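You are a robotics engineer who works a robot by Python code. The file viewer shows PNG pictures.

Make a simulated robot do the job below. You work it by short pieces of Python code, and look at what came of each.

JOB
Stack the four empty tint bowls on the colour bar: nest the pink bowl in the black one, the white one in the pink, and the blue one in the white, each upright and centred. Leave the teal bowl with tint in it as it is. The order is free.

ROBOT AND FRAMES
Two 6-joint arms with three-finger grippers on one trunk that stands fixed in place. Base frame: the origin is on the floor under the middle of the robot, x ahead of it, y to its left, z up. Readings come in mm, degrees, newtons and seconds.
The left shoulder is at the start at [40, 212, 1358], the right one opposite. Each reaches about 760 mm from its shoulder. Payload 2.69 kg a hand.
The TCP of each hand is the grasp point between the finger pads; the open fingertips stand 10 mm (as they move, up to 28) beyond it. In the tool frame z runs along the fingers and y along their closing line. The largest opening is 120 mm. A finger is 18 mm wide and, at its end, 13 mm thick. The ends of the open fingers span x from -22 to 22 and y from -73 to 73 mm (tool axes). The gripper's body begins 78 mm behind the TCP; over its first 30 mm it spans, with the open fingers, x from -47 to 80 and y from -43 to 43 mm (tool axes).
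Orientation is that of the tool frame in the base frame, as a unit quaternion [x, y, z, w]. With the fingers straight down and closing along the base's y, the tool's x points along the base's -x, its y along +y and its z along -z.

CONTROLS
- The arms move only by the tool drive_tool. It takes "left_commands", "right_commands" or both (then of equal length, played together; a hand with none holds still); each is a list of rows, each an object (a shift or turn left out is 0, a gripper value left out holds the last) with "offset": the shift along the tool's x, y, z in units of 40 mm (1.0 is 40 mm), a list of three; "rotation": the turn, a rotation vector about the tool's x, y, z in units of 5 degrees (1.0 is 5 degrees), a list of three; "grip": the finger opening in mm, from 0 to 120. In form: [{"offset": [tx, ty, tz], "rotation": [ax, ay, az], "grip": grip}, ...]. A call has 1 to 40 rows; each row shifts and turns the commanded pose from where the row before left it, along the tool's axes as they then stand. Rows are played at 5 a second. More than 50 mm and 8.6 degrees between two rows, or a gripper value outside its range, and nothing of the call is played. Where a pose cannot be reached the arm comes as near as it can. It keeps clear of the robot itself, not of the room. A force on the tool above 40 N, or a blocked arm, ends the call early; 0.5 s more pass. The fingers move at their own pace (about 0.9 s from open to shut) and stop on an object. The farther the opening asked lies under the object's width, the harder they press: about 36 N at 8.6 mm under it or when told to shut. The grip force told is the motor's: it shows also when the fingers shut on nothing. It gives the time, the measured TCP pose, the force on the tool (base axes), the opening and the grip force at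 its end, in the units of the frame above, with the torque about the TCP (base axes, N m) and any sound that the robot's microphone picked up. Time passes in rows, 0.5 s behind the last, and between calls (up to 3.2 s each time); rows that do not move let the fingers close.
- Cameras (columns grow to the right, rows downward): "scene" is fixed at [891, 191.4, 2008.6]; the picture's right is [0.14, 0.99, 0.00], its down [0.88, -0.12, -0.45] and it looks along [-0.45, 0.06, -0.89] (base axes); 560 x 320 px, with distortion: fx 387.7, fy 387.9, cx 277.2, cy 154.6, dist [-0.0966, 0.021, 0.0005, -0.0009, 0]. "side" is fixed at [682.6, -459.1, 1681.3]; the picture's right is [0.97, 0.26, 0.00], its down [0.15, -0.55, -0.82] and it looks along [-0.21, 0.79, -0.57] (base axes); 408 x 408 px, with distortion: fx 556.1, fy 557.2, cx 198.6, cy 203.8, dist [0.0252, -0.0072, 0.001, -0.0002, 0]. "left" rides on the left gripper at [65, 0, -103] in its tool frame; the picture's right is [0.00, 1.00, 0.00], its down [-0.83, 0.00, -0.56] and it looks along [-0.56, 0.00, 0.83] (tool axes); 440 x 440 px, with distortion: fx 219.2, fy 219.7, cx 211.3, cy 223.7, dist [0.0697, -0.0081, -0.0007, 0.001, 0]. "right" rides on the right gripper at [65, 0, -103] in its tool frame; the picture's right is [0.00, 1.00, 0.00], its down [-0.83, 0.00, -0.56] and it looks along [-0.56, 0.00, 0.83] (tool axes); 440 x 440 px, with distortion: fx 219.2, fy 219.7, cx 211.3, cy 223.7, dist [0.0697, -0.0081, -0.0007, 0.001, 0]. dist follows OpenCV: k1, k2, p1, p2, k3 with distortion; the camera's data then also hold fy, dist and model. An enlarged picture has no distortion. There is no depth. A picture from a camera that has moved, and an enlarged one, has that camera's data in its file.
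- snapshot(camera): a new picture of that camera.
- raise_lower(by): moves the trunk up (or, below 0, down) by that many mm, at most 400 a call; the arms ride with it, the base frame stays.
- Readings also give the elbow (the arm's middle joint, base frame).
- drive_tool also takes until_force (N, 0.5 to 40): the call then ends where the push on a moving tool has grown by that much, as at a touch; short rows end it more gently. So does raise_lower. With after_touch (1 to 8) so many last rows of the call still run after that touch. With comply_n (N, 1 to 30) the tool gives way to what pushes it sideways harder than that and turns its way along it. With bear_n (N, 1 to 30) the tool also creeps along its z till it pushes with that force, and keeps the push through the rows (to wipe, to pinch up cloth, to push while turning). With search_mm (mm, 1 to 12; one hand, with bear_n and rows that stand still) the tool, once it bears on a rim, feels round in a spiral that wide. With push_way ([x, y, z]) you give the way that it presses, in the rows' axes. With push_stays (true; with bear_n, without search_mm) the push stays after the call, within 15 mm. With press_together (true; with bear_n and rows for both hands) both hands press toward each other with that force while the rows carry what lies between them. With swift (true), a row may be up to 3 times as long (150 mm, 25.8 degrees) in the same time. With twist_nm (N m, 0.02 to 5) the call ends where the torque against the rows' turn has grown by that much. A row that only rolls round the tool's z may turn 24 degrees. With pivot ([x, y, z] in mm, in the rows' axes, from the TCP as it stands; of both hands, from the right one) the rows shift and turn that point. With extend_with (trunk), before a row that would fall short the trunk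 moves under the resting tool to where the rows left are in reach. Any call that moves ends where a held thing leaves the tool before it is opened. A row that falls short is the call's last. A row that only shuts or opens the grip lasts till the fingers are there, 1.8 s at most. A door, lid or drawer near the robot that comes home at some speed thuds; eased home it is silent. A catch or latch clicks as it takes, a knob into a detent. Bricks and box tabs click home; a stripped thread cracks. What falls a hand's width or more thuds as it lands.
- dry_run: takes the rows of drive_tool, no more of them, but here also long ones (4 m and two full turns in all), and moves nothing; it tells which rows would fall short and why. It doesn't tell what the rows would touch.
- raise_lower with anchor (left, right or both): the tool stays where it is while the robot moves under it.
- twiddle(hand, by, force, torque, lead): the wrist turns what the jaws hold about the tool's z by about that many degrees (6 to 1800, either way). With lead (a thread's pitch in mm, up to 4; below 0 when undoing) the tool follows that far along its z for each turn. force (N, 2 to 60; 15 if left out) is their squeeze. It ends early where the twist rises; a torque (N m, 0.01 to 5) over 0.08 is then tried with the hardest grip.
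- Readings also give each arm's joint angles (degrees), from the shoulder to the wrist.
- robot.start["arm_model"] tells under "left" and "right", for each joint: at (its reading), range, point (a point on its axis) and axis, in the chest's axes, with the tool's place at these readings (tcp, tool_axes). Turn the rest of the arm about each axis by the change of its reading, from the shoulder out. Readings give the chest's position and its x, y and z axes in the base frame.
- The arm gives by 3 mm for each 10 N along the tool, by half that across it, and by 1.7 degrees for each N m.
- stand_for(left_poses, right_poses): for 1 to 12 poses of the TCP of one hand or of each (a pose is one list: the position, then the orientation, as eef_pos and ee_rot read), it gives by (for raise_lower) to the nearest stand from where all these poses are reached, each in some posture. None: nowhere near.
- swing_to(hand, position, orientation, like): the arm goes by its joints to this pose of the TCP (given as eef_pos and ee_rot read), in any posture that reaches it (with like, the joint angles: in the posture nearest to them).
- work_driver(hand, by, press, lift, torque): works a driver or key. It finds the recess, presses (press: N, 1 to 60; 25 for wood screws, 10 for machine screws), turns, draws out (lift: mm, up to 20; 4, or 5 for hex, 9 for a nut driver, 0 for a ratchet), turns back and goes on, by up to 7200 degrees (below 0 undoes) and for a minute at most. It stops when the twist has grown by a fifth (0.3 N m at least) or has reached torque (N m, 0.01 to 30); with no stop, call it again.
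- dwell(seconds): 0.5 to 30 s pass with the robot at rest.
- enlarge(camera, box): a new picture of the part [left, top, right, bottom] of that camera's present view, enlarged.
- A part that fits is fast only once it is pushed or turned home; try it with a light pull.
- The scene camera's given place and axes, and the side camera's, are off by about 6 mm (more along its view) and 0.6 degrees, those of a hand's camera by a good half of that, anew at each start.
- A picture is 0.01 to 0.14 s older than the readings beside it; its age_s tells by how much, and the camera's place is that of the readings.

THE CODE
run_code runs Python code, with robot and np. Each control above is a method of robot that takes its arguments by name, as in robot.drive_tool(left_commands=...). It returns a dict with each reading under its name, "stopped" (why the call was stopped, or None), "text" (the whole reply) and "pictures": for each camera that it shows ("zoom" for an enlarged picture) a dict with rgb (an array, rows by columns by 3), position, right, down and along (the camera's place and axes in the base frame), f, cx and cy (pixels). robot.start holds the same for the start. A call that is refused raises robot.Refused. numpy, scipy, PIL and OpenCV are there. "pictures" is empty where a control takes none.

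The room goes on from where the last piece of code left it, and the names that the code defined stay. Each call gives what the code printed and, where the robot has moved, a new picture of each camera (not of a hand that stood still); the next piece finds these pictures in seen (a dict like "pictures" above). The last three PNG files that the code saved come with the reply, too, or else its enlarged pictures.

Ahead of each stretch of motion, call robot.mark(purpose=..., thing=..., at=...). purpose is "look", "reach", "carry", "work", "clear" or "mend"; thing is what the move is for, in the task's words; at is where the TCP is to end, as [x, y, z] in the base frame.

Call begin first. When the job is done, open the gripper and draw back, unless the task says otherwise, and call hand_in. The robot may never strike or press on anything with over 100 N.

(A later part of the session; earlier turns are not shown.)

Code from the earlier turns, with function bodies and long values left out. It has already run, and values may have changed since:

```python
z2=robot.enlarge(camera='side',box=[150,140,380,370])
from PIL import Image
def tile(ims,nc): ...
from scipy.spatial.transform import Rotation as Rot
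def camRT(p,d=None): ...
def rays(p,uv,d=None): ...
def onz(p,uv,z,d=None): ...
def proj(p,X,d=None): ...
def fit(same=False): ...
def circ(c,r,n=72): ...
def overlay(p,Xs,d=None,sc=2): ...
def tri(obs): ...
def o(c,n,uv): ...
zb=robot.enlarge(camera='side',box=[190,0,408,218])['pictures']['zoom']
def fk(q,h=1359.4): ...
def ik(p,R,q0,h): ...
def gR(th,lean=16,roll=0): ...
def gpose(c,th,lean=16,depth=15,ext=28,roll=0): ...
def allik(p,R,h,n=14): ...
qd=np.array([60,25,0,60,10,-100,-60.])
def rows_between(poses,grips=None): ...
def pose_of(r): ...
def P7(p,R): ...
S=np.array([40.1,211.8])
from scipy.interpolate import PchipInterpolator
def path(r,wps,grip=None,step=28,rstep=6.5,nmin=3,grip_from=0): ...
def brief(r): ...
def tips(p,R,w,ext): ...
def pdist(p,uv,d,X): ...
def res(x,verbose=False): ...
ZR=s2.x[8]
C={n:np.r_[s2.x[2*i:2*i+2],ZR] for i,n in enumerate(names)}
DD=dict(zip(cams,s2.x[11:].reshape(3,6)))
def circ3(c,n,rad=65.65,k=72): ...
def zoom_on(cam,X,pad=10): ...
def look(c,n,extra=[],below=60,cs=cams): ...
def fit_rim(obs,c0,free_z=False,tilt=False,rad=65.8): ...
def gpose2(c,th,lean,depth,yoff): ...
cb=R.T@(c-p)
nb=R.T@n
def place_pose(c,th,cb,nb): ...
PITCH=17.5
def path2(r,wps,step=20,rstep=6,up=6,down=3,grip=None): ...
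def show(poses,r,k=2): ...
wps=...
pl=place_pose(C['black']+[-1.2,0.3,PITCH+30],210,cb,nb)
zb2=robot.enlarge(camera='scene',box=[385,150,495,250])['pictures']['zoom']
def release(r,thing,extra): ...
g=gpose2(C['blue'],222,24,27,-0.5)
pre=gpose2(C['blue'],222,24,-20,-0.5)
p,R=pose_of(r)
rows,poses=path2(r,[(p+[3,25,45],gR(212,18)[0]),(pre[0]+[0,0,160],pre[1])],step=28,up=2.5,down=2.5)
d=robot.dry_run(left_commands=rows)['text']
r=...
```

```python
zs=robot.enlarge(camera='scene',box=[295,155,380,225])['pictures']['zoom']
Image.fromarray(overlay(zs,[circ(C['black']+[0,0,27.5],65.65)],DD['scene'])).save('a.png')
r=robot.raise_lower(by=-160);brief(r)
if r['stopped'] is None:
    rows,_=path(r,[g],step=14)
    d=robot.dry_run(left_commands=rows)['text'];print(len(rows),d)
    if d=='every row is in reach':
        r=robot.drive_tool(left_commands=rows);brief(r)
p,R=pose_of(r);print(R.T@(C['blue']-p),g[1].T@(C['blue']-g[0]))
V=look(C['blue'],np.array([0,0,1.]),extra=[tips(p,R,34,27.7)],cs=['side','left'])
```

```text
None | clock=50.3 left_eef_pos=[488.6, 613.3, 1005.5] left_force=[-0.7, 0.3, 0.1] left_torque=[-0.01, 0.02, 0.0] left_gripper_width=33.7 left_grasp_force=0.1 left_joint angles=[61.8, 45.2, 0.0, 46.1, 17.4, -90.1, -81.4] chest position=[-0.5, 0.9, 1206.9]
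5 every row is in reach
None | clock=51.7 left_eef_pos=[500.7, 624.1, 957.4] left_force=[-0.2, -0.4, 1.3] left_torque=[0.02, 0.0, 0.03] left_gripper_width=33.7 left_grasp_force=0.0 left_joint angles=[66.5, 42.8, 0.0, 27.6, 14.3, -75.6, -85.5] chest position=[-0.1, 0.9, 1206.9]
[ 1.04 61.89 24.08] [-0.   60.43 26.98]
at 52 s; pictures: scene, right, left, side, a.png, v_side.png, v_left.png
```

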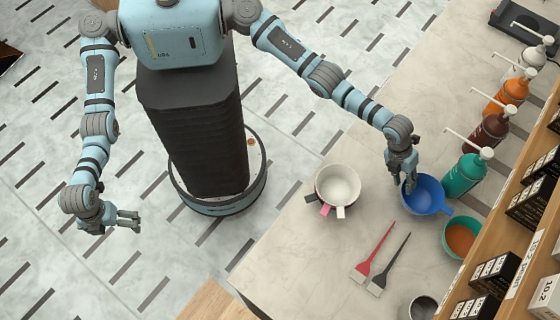

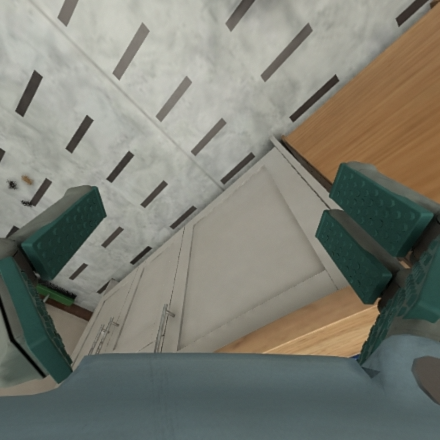

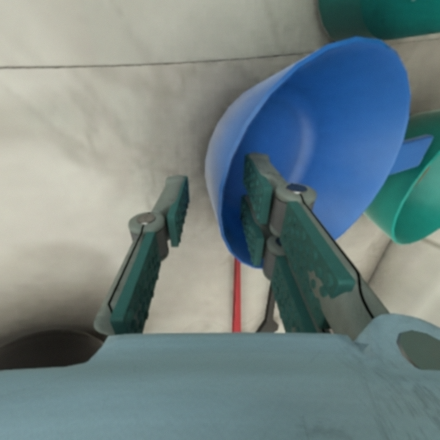

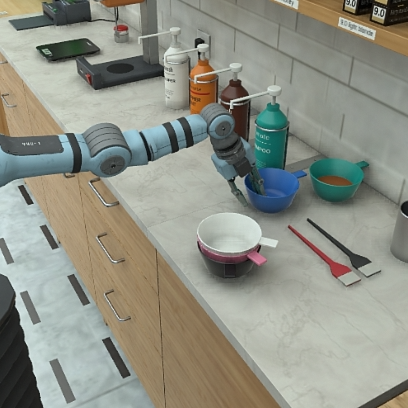

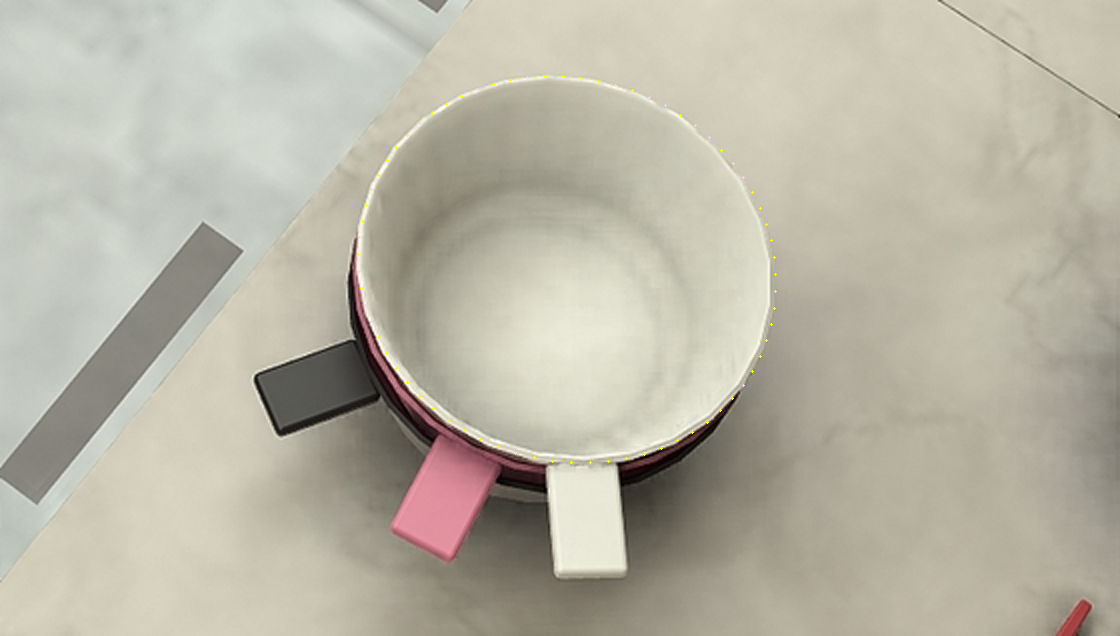

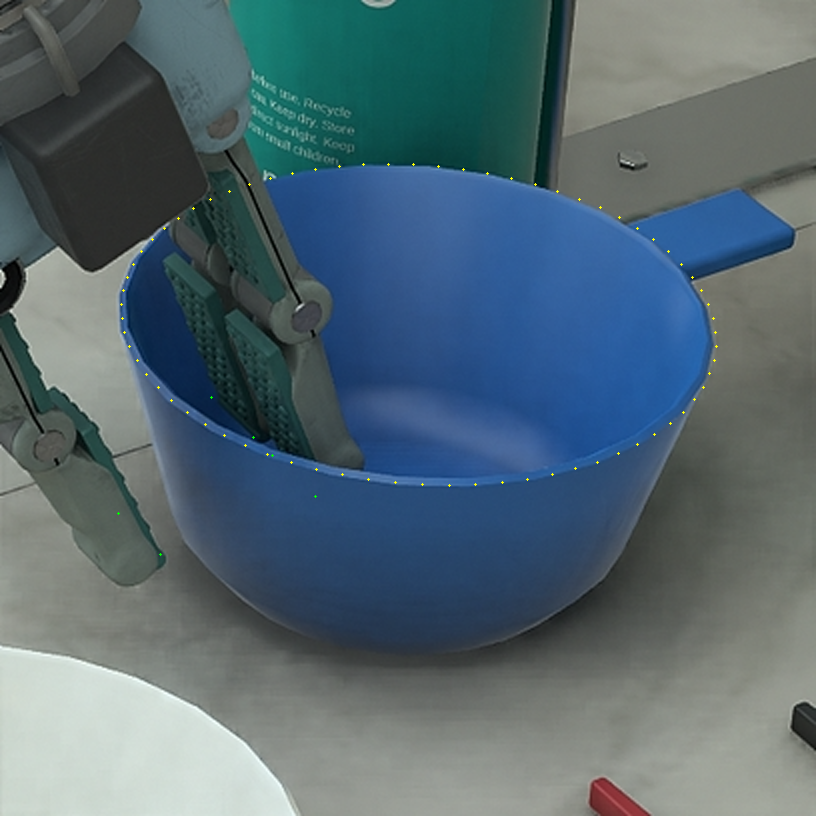

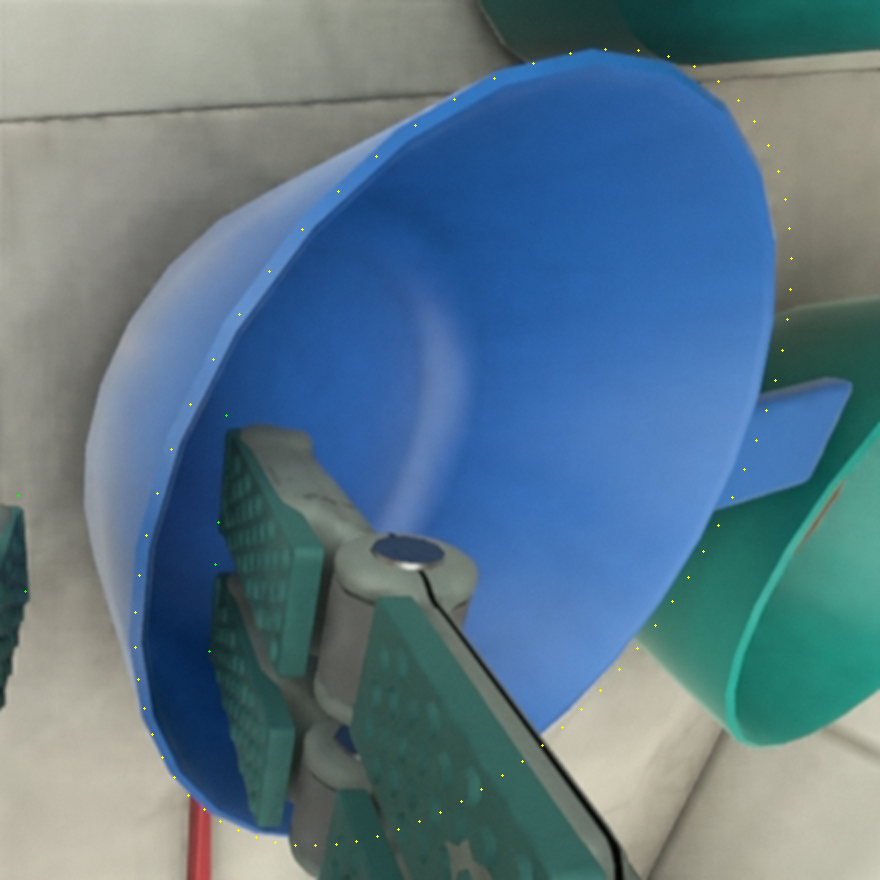

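```python
def tabang(p,uv,c,cam):
    X=onz(p,np.array(uv)/2-.25,c[2]-1.5,DD[cam]).mean(0);return np.degrees(np.arctan2(X[1]-c[1],X[0]-c[0]))
print('tabs',tabang(zs,[(255,376),(281,432)],C['black'],'scene'),tabang(zs,[(392,527),(451,558)],C['black']+[0,0,17.5],'scene'),tabang(zs,[(556,573),(627,572)],C['black']+[0,0,27.5],'scene'))
p,R=pose_of(r)
rows,poses=path2(r,[(p+[-6,-7,13],R),(p+[-22,-38,22],gR(222,21)[0])],step=12,up=3,down=2)
rows=[{'grip':3},{}]+rows
d=robot.dry_run(left_commands=rows)['text'];print(len(rows),d)
robot.mark(purpose='carry',thing='blue bowl',at=place_pose(C['black']+[0,0,27.5+30],202,cb,nb)[0].round(0).tolist())
r=robot.drive_tool(left_commands=rows);brief(r)
p,R=pose_of(r)
V=look(p+R@cb,R@nb)
```

```text
tabs -75.92597322779109 -36.429943109163304 -6.697320320564001
8 every row is in reach
None | clock=54.2 left_eef_pos=[478.6, 585.0, 980.7] left_force=[0.5, 0.1, -1.8] left_torque=[-0.02, 0.04, -0.02] left_gripper_width=9.1 left_grasp_force=27.4 left_joint angles=[53.7, 45.1, 0.0, 55.4, 21.8, -95.0, -75.9] chest position=[-0.2, 1.1, 1206.9]
at 54 s; pictures: scene, left, side, v_scene.png, v_side.png, v_left.png
```

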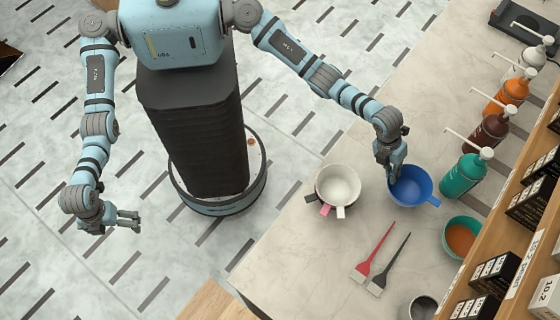

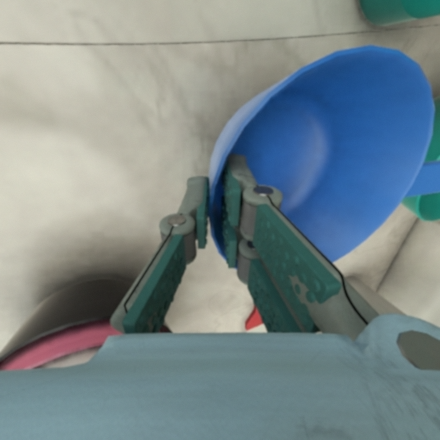

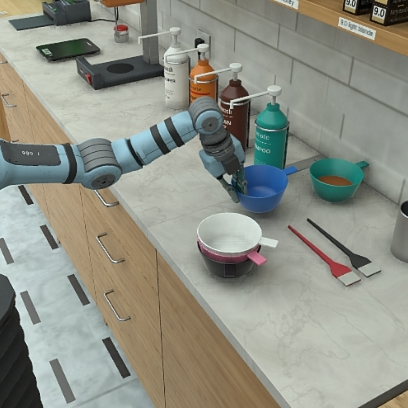

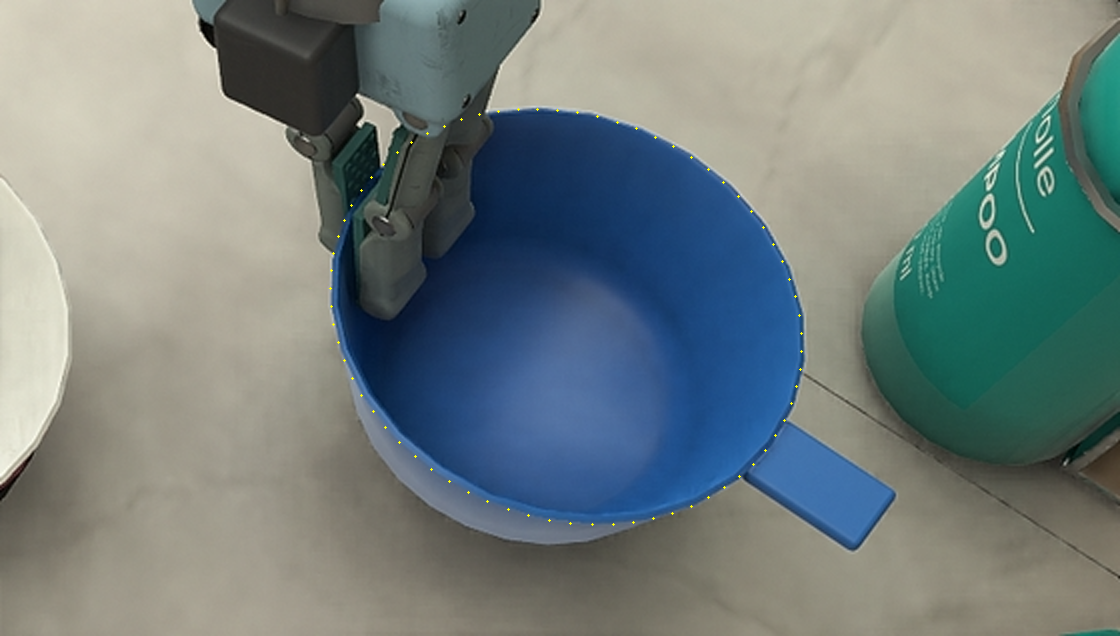

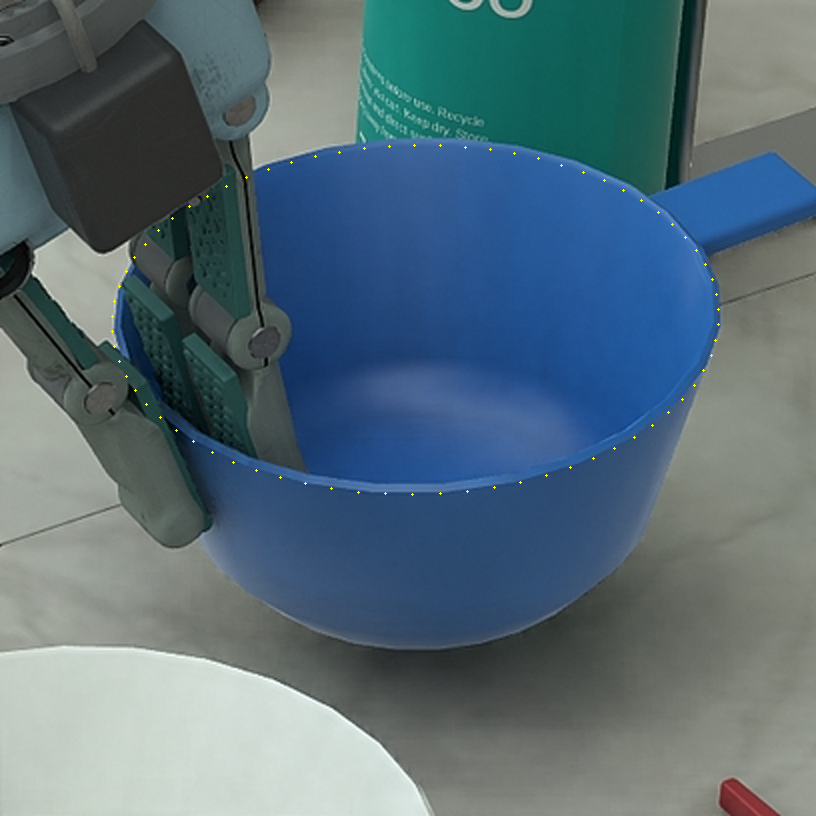

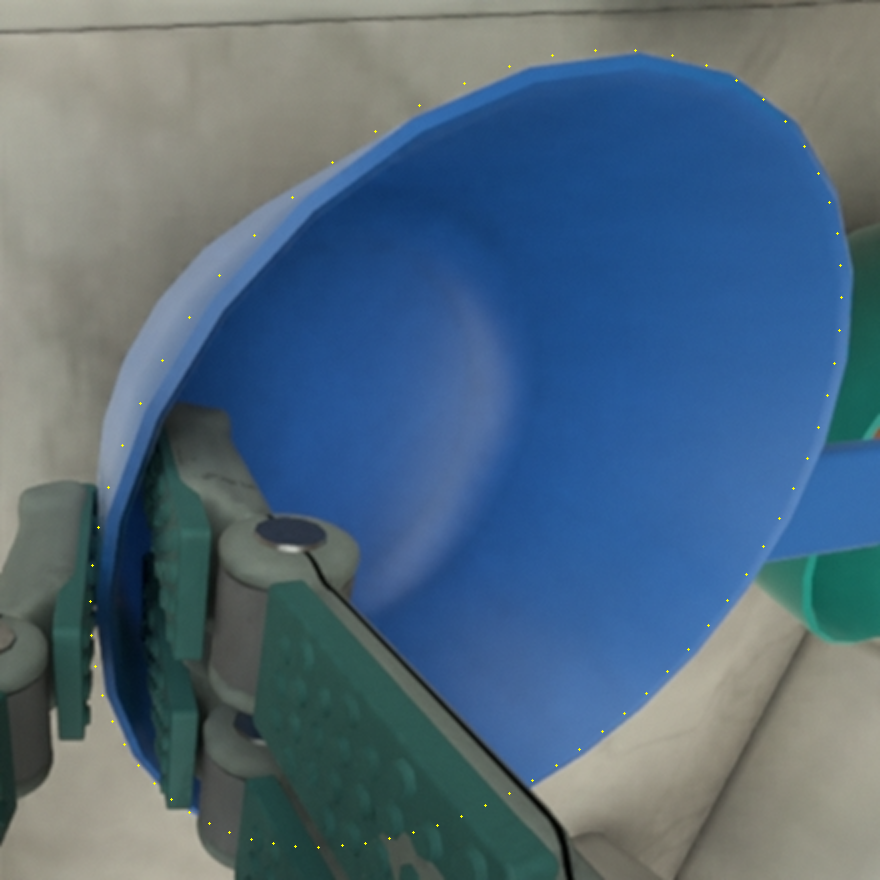

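```python
X,_=tri([(V['scene'],(894/2-.25,491/2-.25),DD['scene']),(V['side'],(775/2-.25,152/2-.25),DD['side'])])
Xs=onz(V['scene'],np.array([(894,491),(854,546)])/2-.25,X[2],DD['scene']).mean(0);c=p+R@cb
ta=np.degrees(np.arctan2(Xs[1]-c[1],Xs[0]-c[0]));thn=np.degrees(np.arctan2(-R[1,1],-R[0,1]))%360
thb=thn+(23.3-ta);print(ta,thn,thb)
ZW=27.5
hov=place_pose(C['black']+[0,0,ZW+68],thb,cb,nb);via=place_pose(C['black']+[4,40,ZW+92],thb+2,cb,nb)
for ps in (via,hov): print(ps[0],ik(*ps,qd,1347))
r=robot.raise_lower(by=140,until_force=15);brief(r)
if r['stopped'] is None:
    rows,poses=path2(r,[via,hov],step=22,up=3,down=3);show(poses,r)
    d=robot.dry_run(left_commands=rows)['text'];print(len(rows),d)
    if d=='every row is in reach':
        r=robot.drive_tool(left_commands=rows);brief(r)
p,R=pose_of(r);print(p+R@cb-C['black'],R@nb*100)
V=look(p+R@cb,R@nb,extra=[circ(C['black']+[0,0,ZW],65.65)])
```

```text
40.812065488260366 221.8817153576502 204.36964986938983
[ 448.44  432.98 1079.82] (array([  32.63,   39.06,    0.  ,   93.51,   31.98, -111.02,  -65.06]), np.float64(2.541695534555368e-13))
[ 443.51  394.94 1055.82] (array([  28.42,   33.63,    0.  ,   99.  ,   27.89, -111.64,  -63.9 ]), np.float64(3.9766130163500744e-13))
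None | clock=63.5 left_eef_pos=[478.3, 587.5, 1120.2] left_force=[-0.1, 0.1, -0.4] left_torque=[-0.01, 0.03, -0.01] left_gripper_width=9.1 left_grasp_force=27.4 left_joint angles=[53.9, 45.0, 0.0, 54.8, 21.7, -94.7, -76.1] chest position=[1.1, 0.8, 1348.3]
[ 478.  588. 1120.] [ 54.  45.   0.  54.  22. -94. -76.] 0.0 bowl d 210.0 dz 165.0 elbow [ 224.  420. 1249.]
[ 473.  566. 1119.] [ 50.  45.   0.  62.  25. -99. -75.] 0.0 bowl d 186.0 dz 162.0 elbow [ 215.  420. 1237.]
[ 465.  525. 1112.] [  43.   45.    0.   74.   30. -104.  -72.] 0.0 bowl d 141.0 dz 153.0 elbow [ 203.  419. 1217.]
[ 457.  486. 1100.] [  38.   43.    0.   83.   32. -108.  -69.] 0.0 bowl d 97.0 dz 141.0 elbow [ 194.  413. 1198.]
[ 451.  448. 1086.] [  34.   41.    0.   91.   33. -110.  -66.] 0.0 bowl d 56.0 dz 126.0 elbow [ 188.  403. 1179.]
[ 446.  412. 1068.] [  30.   36.    0.   97.   30. -111.  -64.] 0.0 bowl d 18.0 dz 108.0 elbow [ 183.  386. 1158.]
[ 444.  395. 1056.] [  28.   34.    0.   99.   28. -111.  -64.] 0.0 bowl d 0.0 dz 96.0 elbow [ 180.  374. 1146.]
[ 444.  395. 1056.] [  28.   34.    0.   99.   28. -111.  -64.] 0.0 bowl d 0.0 dz 96.0 elbow [ 180.  374. 1146.]
12 every row is in reach
None | clock=66.2 left_eef_pos=[446.0, 393.3, 1056.0] left_force=[0.1, 0.2, -0.4] left_torque=[0.0, 0.05, -0.02] left_gripper_width=9.1 left_grasp_force=27.2 left_joint angles=[28.6, 33.1, 0.0, 98.9, 27.5, -111.6, -63.8] chest position=[1.2, 0.4, 1348.2]
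[ 2.35 -1.35 95.8 ] [ -0.44   0.48 100.  ]
at 66 s; pictures: scene, right, left, side, v_scene.png, v_side.png, v_left.png
```

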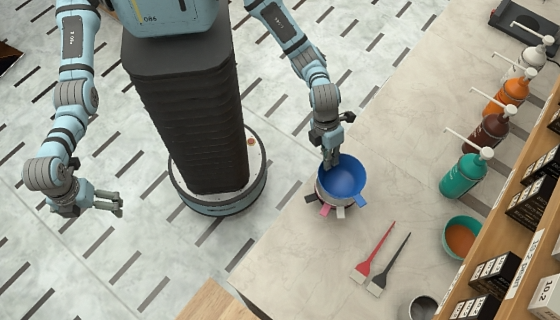

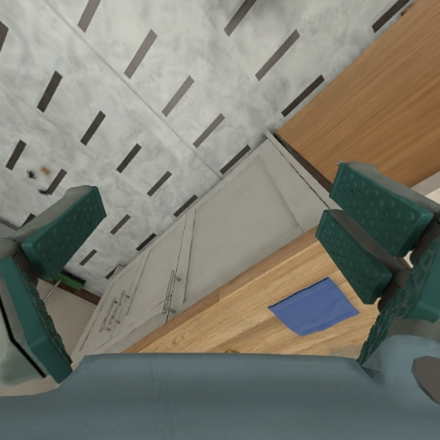

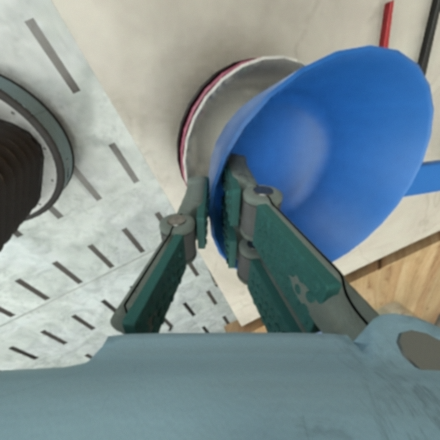

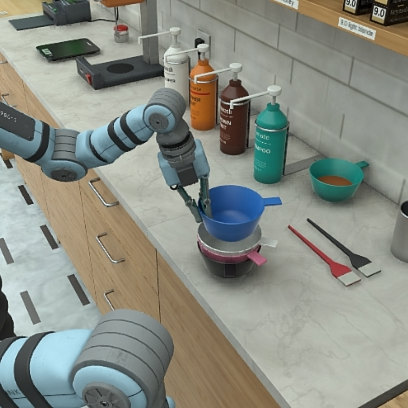

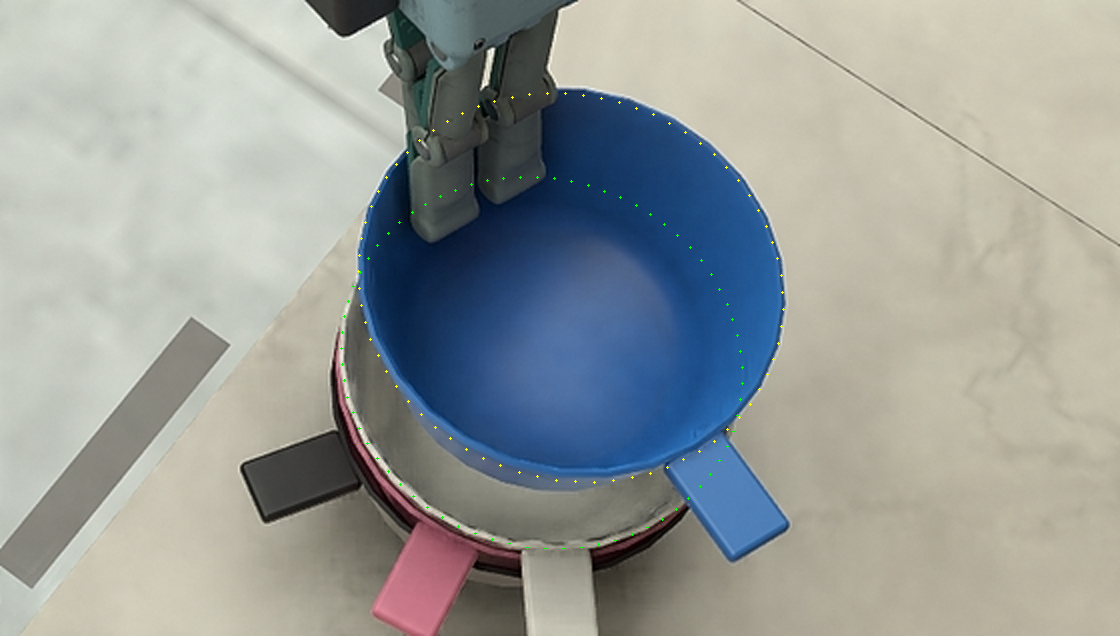

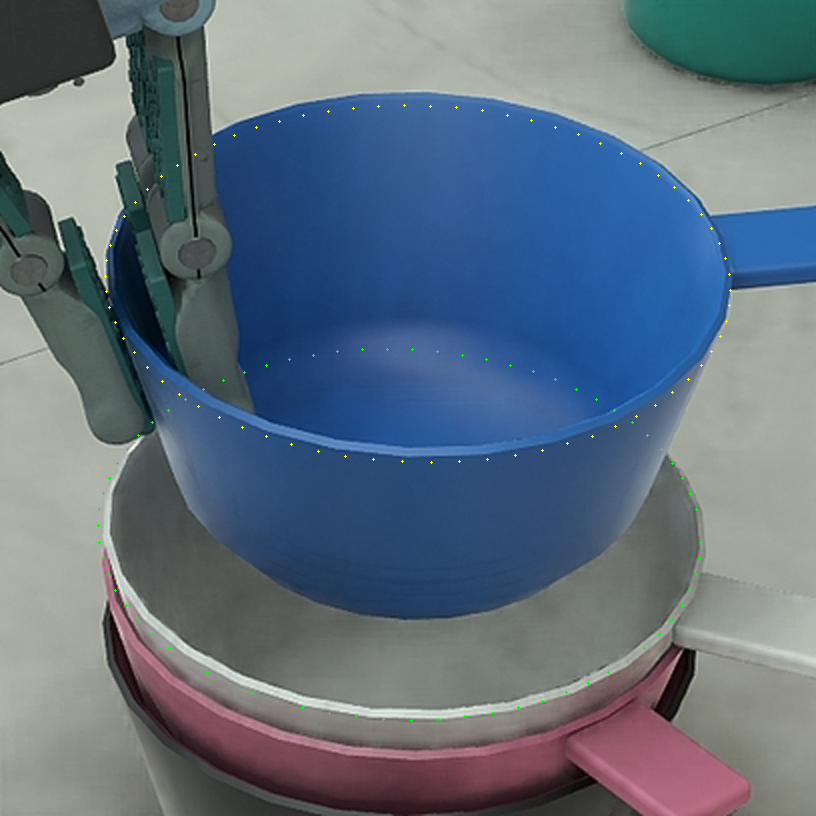

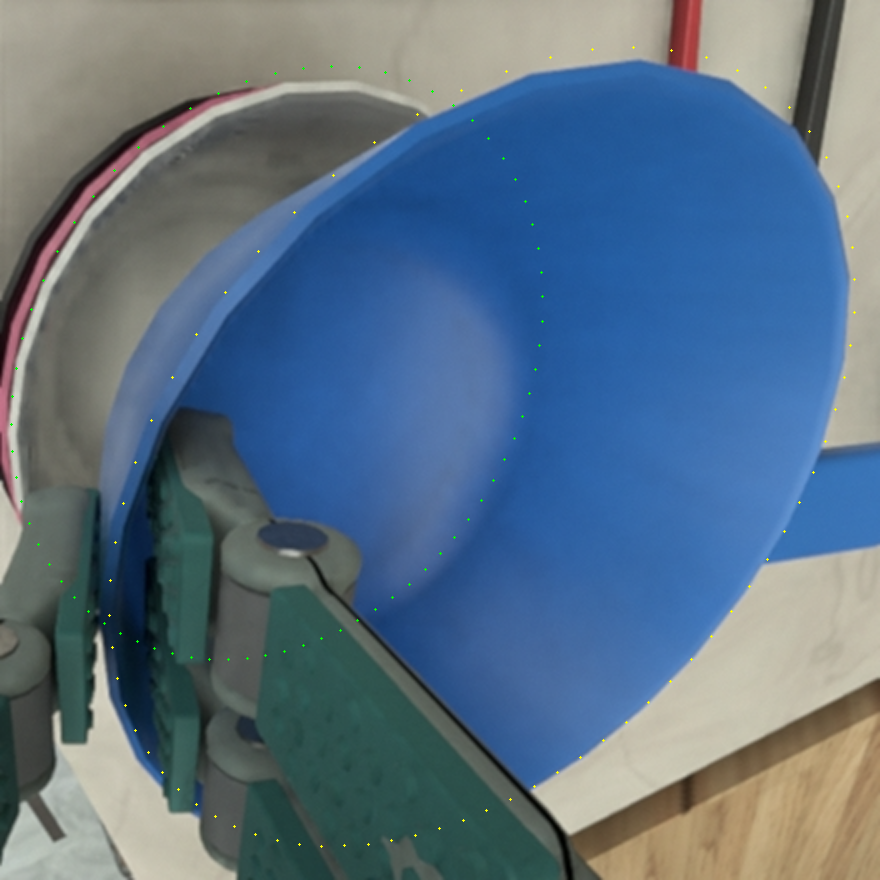

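```python
print('blue tab',tabang(V['scene'],[(733,558),(789,521)],p+R@cb+[0,0,2],'scene'))
pl=place_pose(C['black']+[0.5,-0.3,ZW+29.5],thb,cb,nb)
rows,_=path(r,[pl],step=8)
r=robot.drive_tool(left_commands=rows,until_force=4);brief(r)
p,R=pose_of(r);print(p+R@cb-C['black'],R@nb*100)
V=look(p+R@cb+[0,0,2],R@nb,extra=[circ(C['black']+[0,0,ZW],65.65)],below=110,cs=['scene','side'])
for pe,th,l in [((400,375,1090),200,26),((410,385,1100),195,24),((395,385,1100),190,24)]:
    print(pe,ik(np.array(pe,float),gR(th,l)[0],qd,1348))
```

```text
blue tab 24.07763432573337
None | clock=68.4 left_eef_pos=[442.1, 394.6, 1019.5] left_force=[0.5, -0.5, 0.0] left_torque=[-0.06, 0.09, 0.0] left_gripper_width=9.1 left_grasp_force=27.4 left_joint angles=[24.0, 32.1, 0.0, 96.7, 25.8, -105.0, -65.1] chest position=[0.9, 0.5, 1348.2]
[-1.26 -0.67 59.44] [ -0.41  -0.1  100.  ]
(400, 375, 1090) (array([  15.86,   44.72,    0.  ,  123.36,   37.74, -108.3 ,  -50.65]), np.float64(2.4820398290704625e-13))
(410, 385, 1100) (array([  19.56,   47.16,    0.  ,  118.24,   43.45, -107.41,  -56.82]), np.float64(3.232673428993463e-13))
(395, 385, 1100) (array([  14.45,   54.61,    0.  ,  121.14,   50.87, -100.83,  -56.21]), np.float64(1.6597066244622717e-12))
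at 68 s; pictures: scene, left, side, v_scene.png, v_side.png
```

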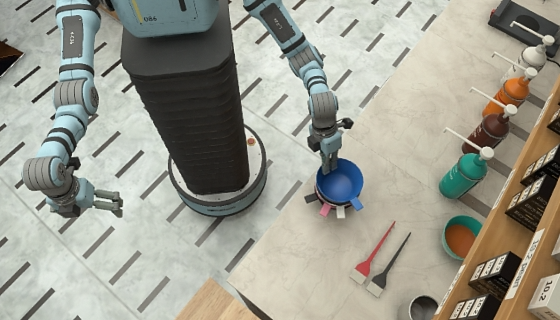

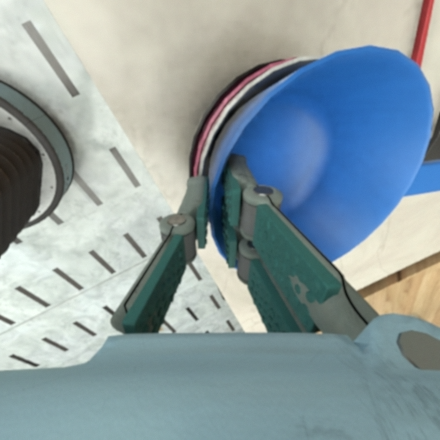

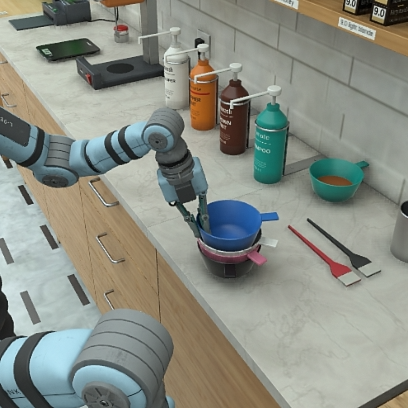

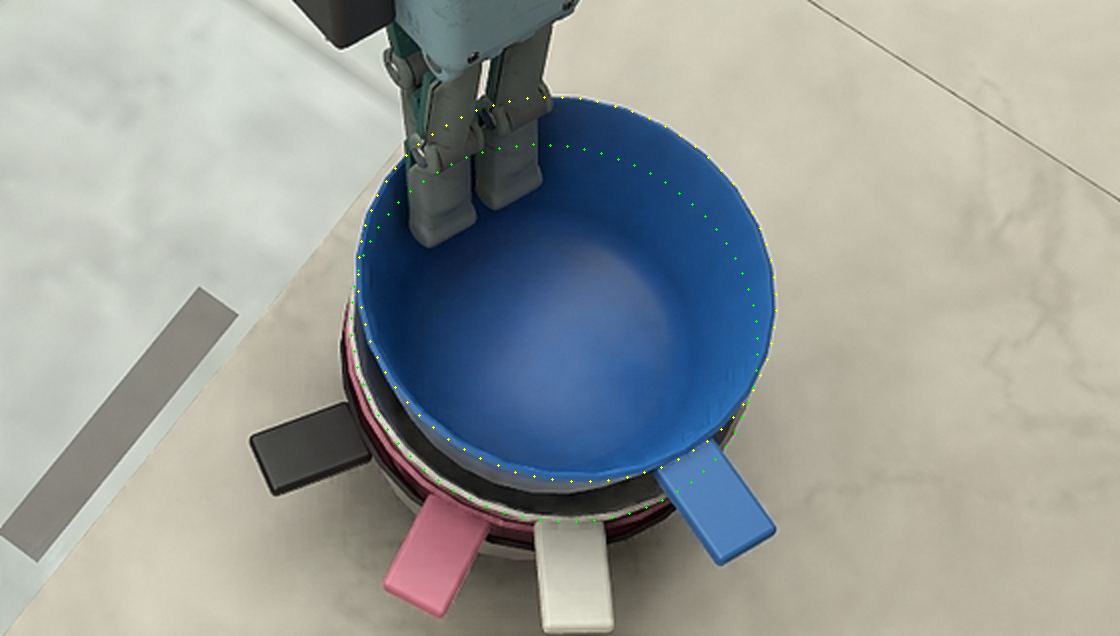

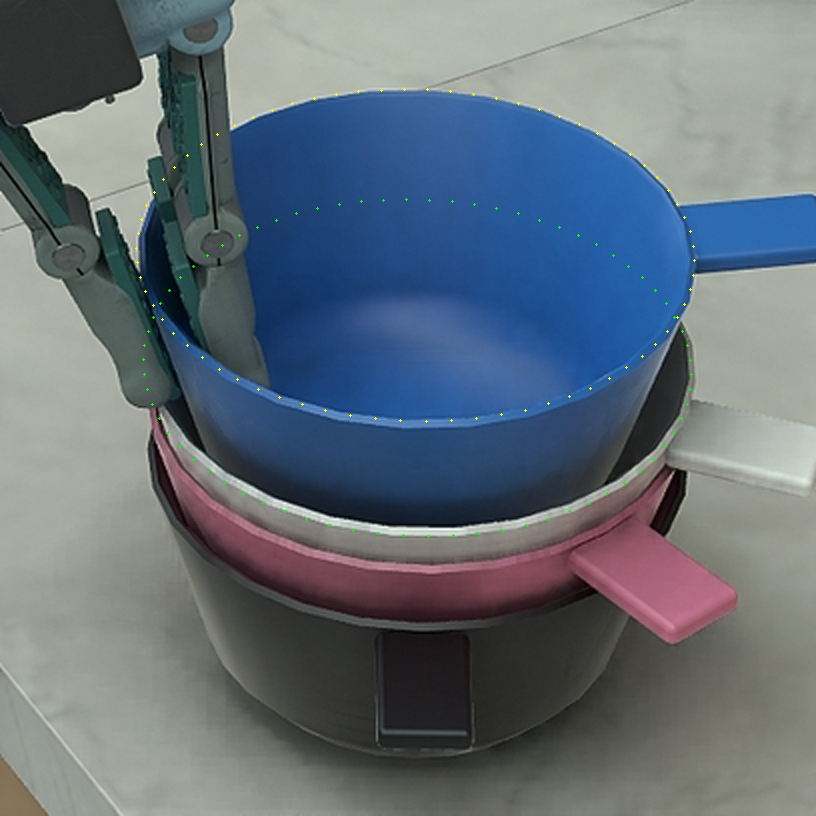

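```python
p,R=pose_of(r)
end=(np.array([370,380,1115.]),gR(192,22)[0])
rows,poses=path2(r,[(p-30*R[:,2],R),end],step=24,up=4,down=2.5)
for i,x in enumerate(rows):
    if i>=1: x['grip']=34 if i<4 else 120
show(poses,r,1)
rows=[{'grip':14},{}]+rows
d=robot.dry_run(left_commands=rows)['text'];print(len(rows),d)
if d=='every row is in reach':
    robot.mark(purpose='clear',thing='blue bowl',at=end[0].tolist())
    r=robot.drive_tool(left_commands=rows);brief(r)
V=look(C['black']+[0,0,ZW+10],np.array([0,0,1.]),extra=[circ(C['black']+[0,0,z],65.65) for z in (ZW,17.5,0)],below=100)
```

```text
[ 442.  395. 1020.] [  24.   32.    0.   97.   26. -105.  -65.] 0.0 bowl d 1.0 dz 59.0 elbow [ 166.  369. 1133.]
[ 441.  394. 1025.] [  24.   33.    0.   98.   26. -106.  -65.] 0.0 bowl d 3.0 dz 65.0 elbow [ 167.  370. 1135.]
[ 439.  393. 1036.] [  25.   33.    0.   99.   27. -108.  -64.] 0.0 bowl d 5.0 dz 76.0 elbow [ 168.  373. 1138.]
[ 434.  391. 1050.] [  25.   34.    0.  102.   29. -111.  -62.] 0.0 bowl d 11.0 dz 90.0 elbow [ 169.  378. 1142.]
[ 424.  388. 1068.] [  25.   37.    0.  107.   33. -114.  -60.] 0.0 bowl d 21.0 dz 108.0 elbow [ 165.  387. 1148.]
[ 411.  386. 1085.] [  24.   41.    0.  112.   38. -115.  -57.] 0.0 bowl d 34.0 dz 126.0 elbow [ 155.  403. 1156.]
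[ 394.  383. 1100.] [  21.   47.    0.  118.   46. -113.  -54.] 0.0 bowl d 50.0 dz 143.0 elbow [ 136.  427. 1172.]
[ 379.  381. 1110.] [  16.   55.    0.  124.   53. -107.  -50.] 0.0 bowl d 66.0 dz 155.0 elbow [ 114.  452. 1195.]
[ 370.  380. 1115.] [  13.   61.    0.  127.   57. -102.  -48.] 0.0 bowl d 75.0 dz 161.0 elbow [ 100.  468. 1215.]
[ 370.  380. 1115.] [  13.   61.    0.  127.   57. -102.  -48.] 0.0 bowl d 75.0 dz 161.0 elbow [ 100.  468. 1215.]
10 every row is in reach
None | clock=71.1 left_eef_pos=[370.5, 378.9, 1113.1] left_force=[-0.4, -0.6, 0.5] left_torque=[0.0, -0.01, -0.01] left_gripper_width=119.9 left_grasp_force=0.2 left_joint angles=[13.2, 60.0, 0.0, 126.8, 56.4, -102.8, -47.7] chest position=[0.9, 0.6, 1348.2]
at 71 s; pictures: scene, left, side, v_scene.png, v_side.png, v_left.png
```

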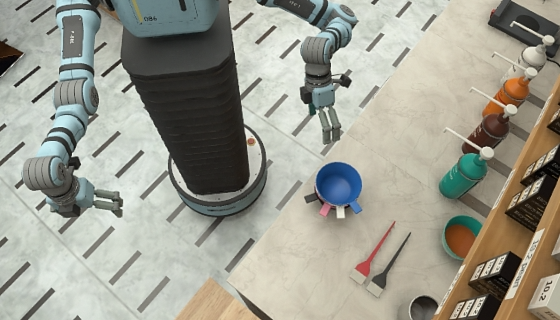

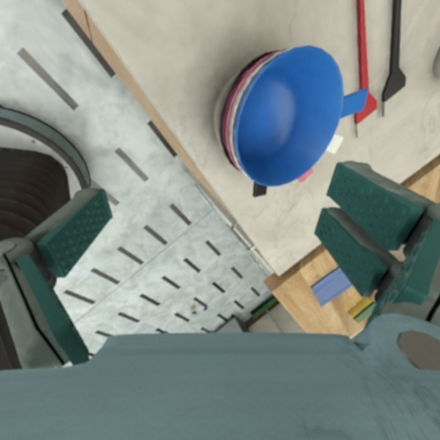

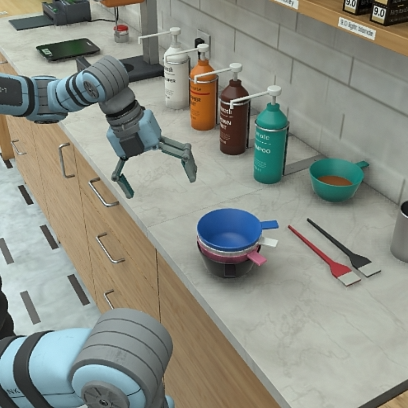

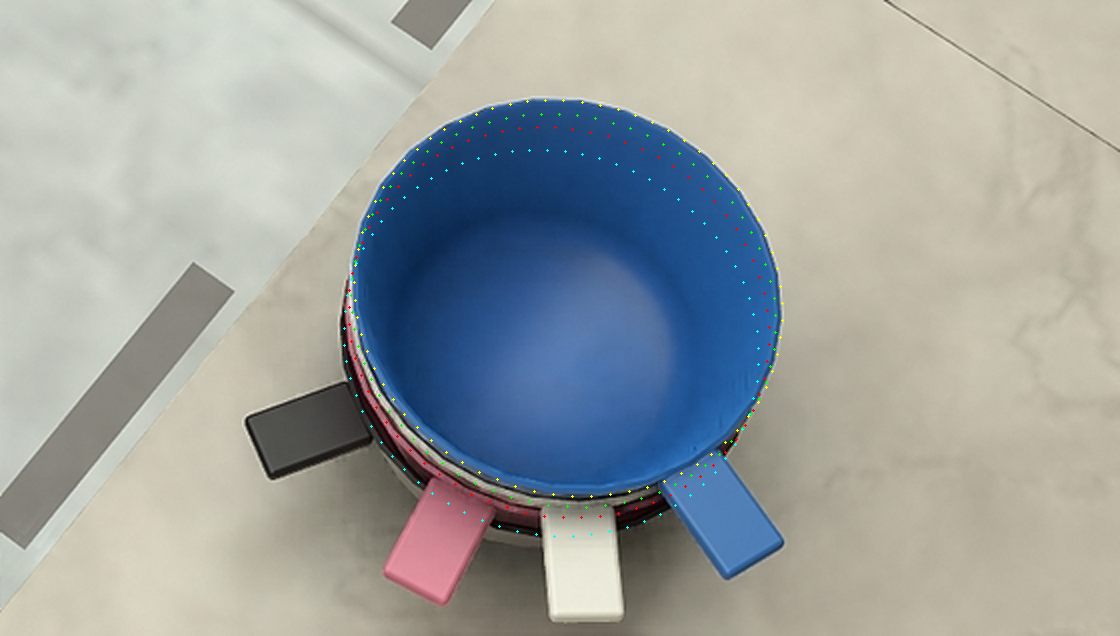

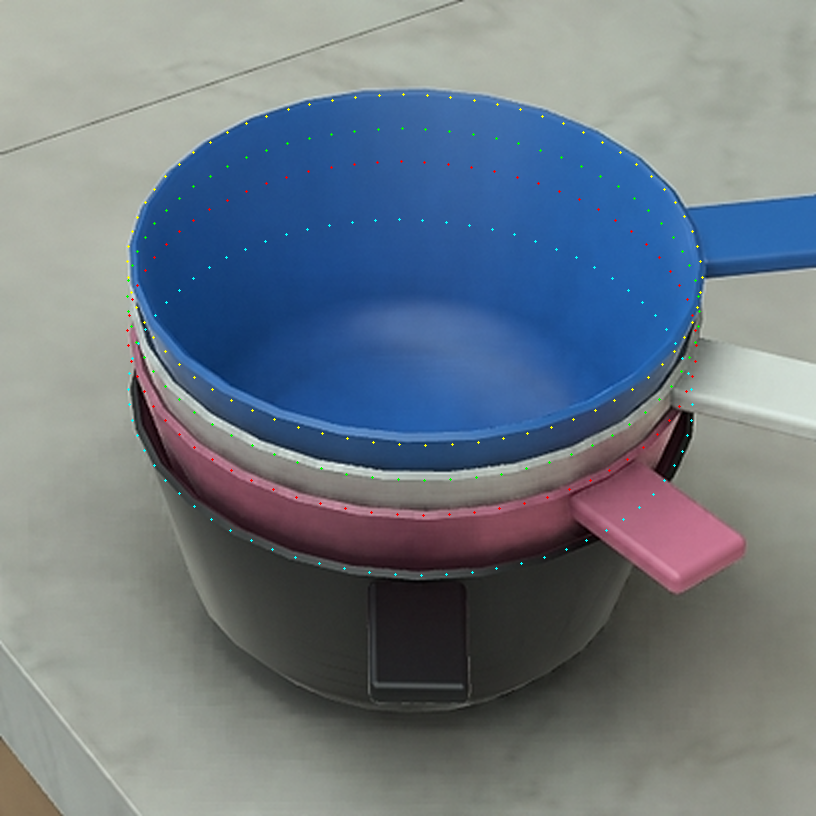

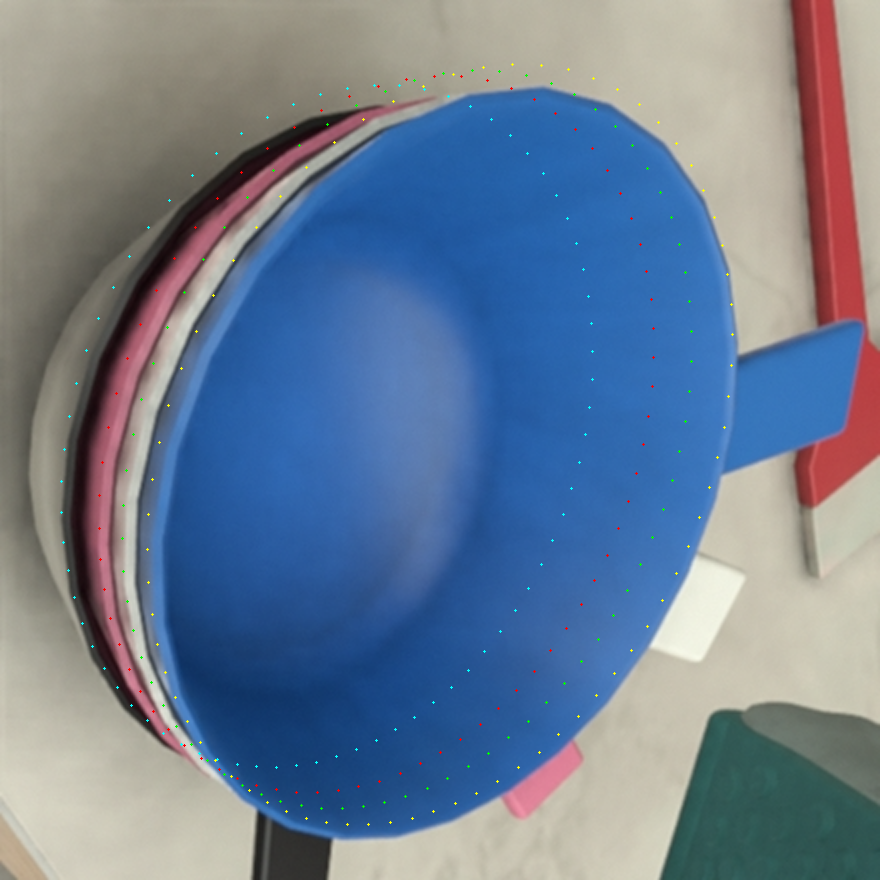

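```python
zb_now=robot.enlarge(camera='side',box=[190,0,408,218])['pictures']['zoom']
z2_now=robot.enlarge(camera='side',box=[150,140,380,370])['pictures']['zoom']
def df(a,b): return np.clip(np.abs(a.astype(int)-b.astype(int))*3,0,255).astype(np.uint8)
o2=z2['pictures']['zoom']['rgb']
Image.fromarray(tile([zb['rgb'],zb_now['rgb'],df(zb['rgb'],zb_now['rgb']),o2,z2_now['rgb'],df(o2,z2_now['rgb'])],3)).save('a.png')
```

```text
at 71 s; pictures: a.png
```

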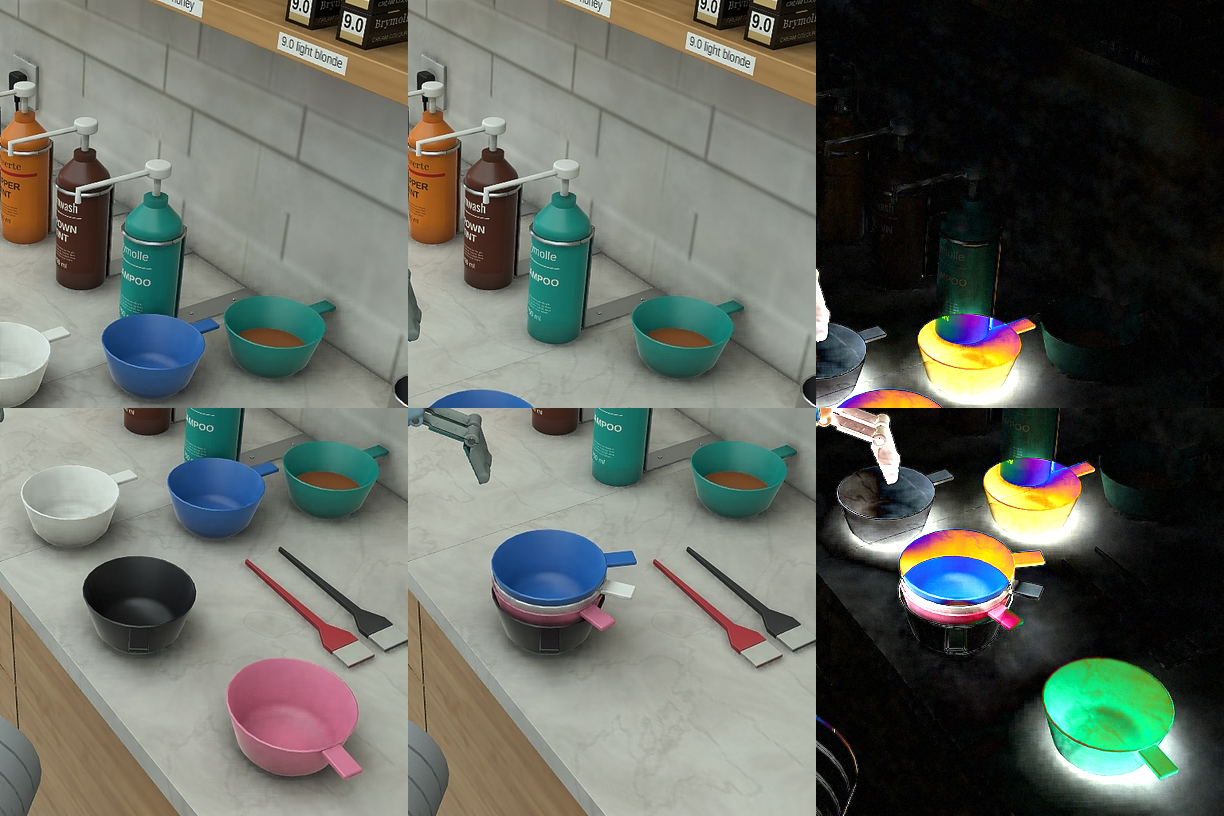

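Request:
hand_in()

```text
Handed in.
```

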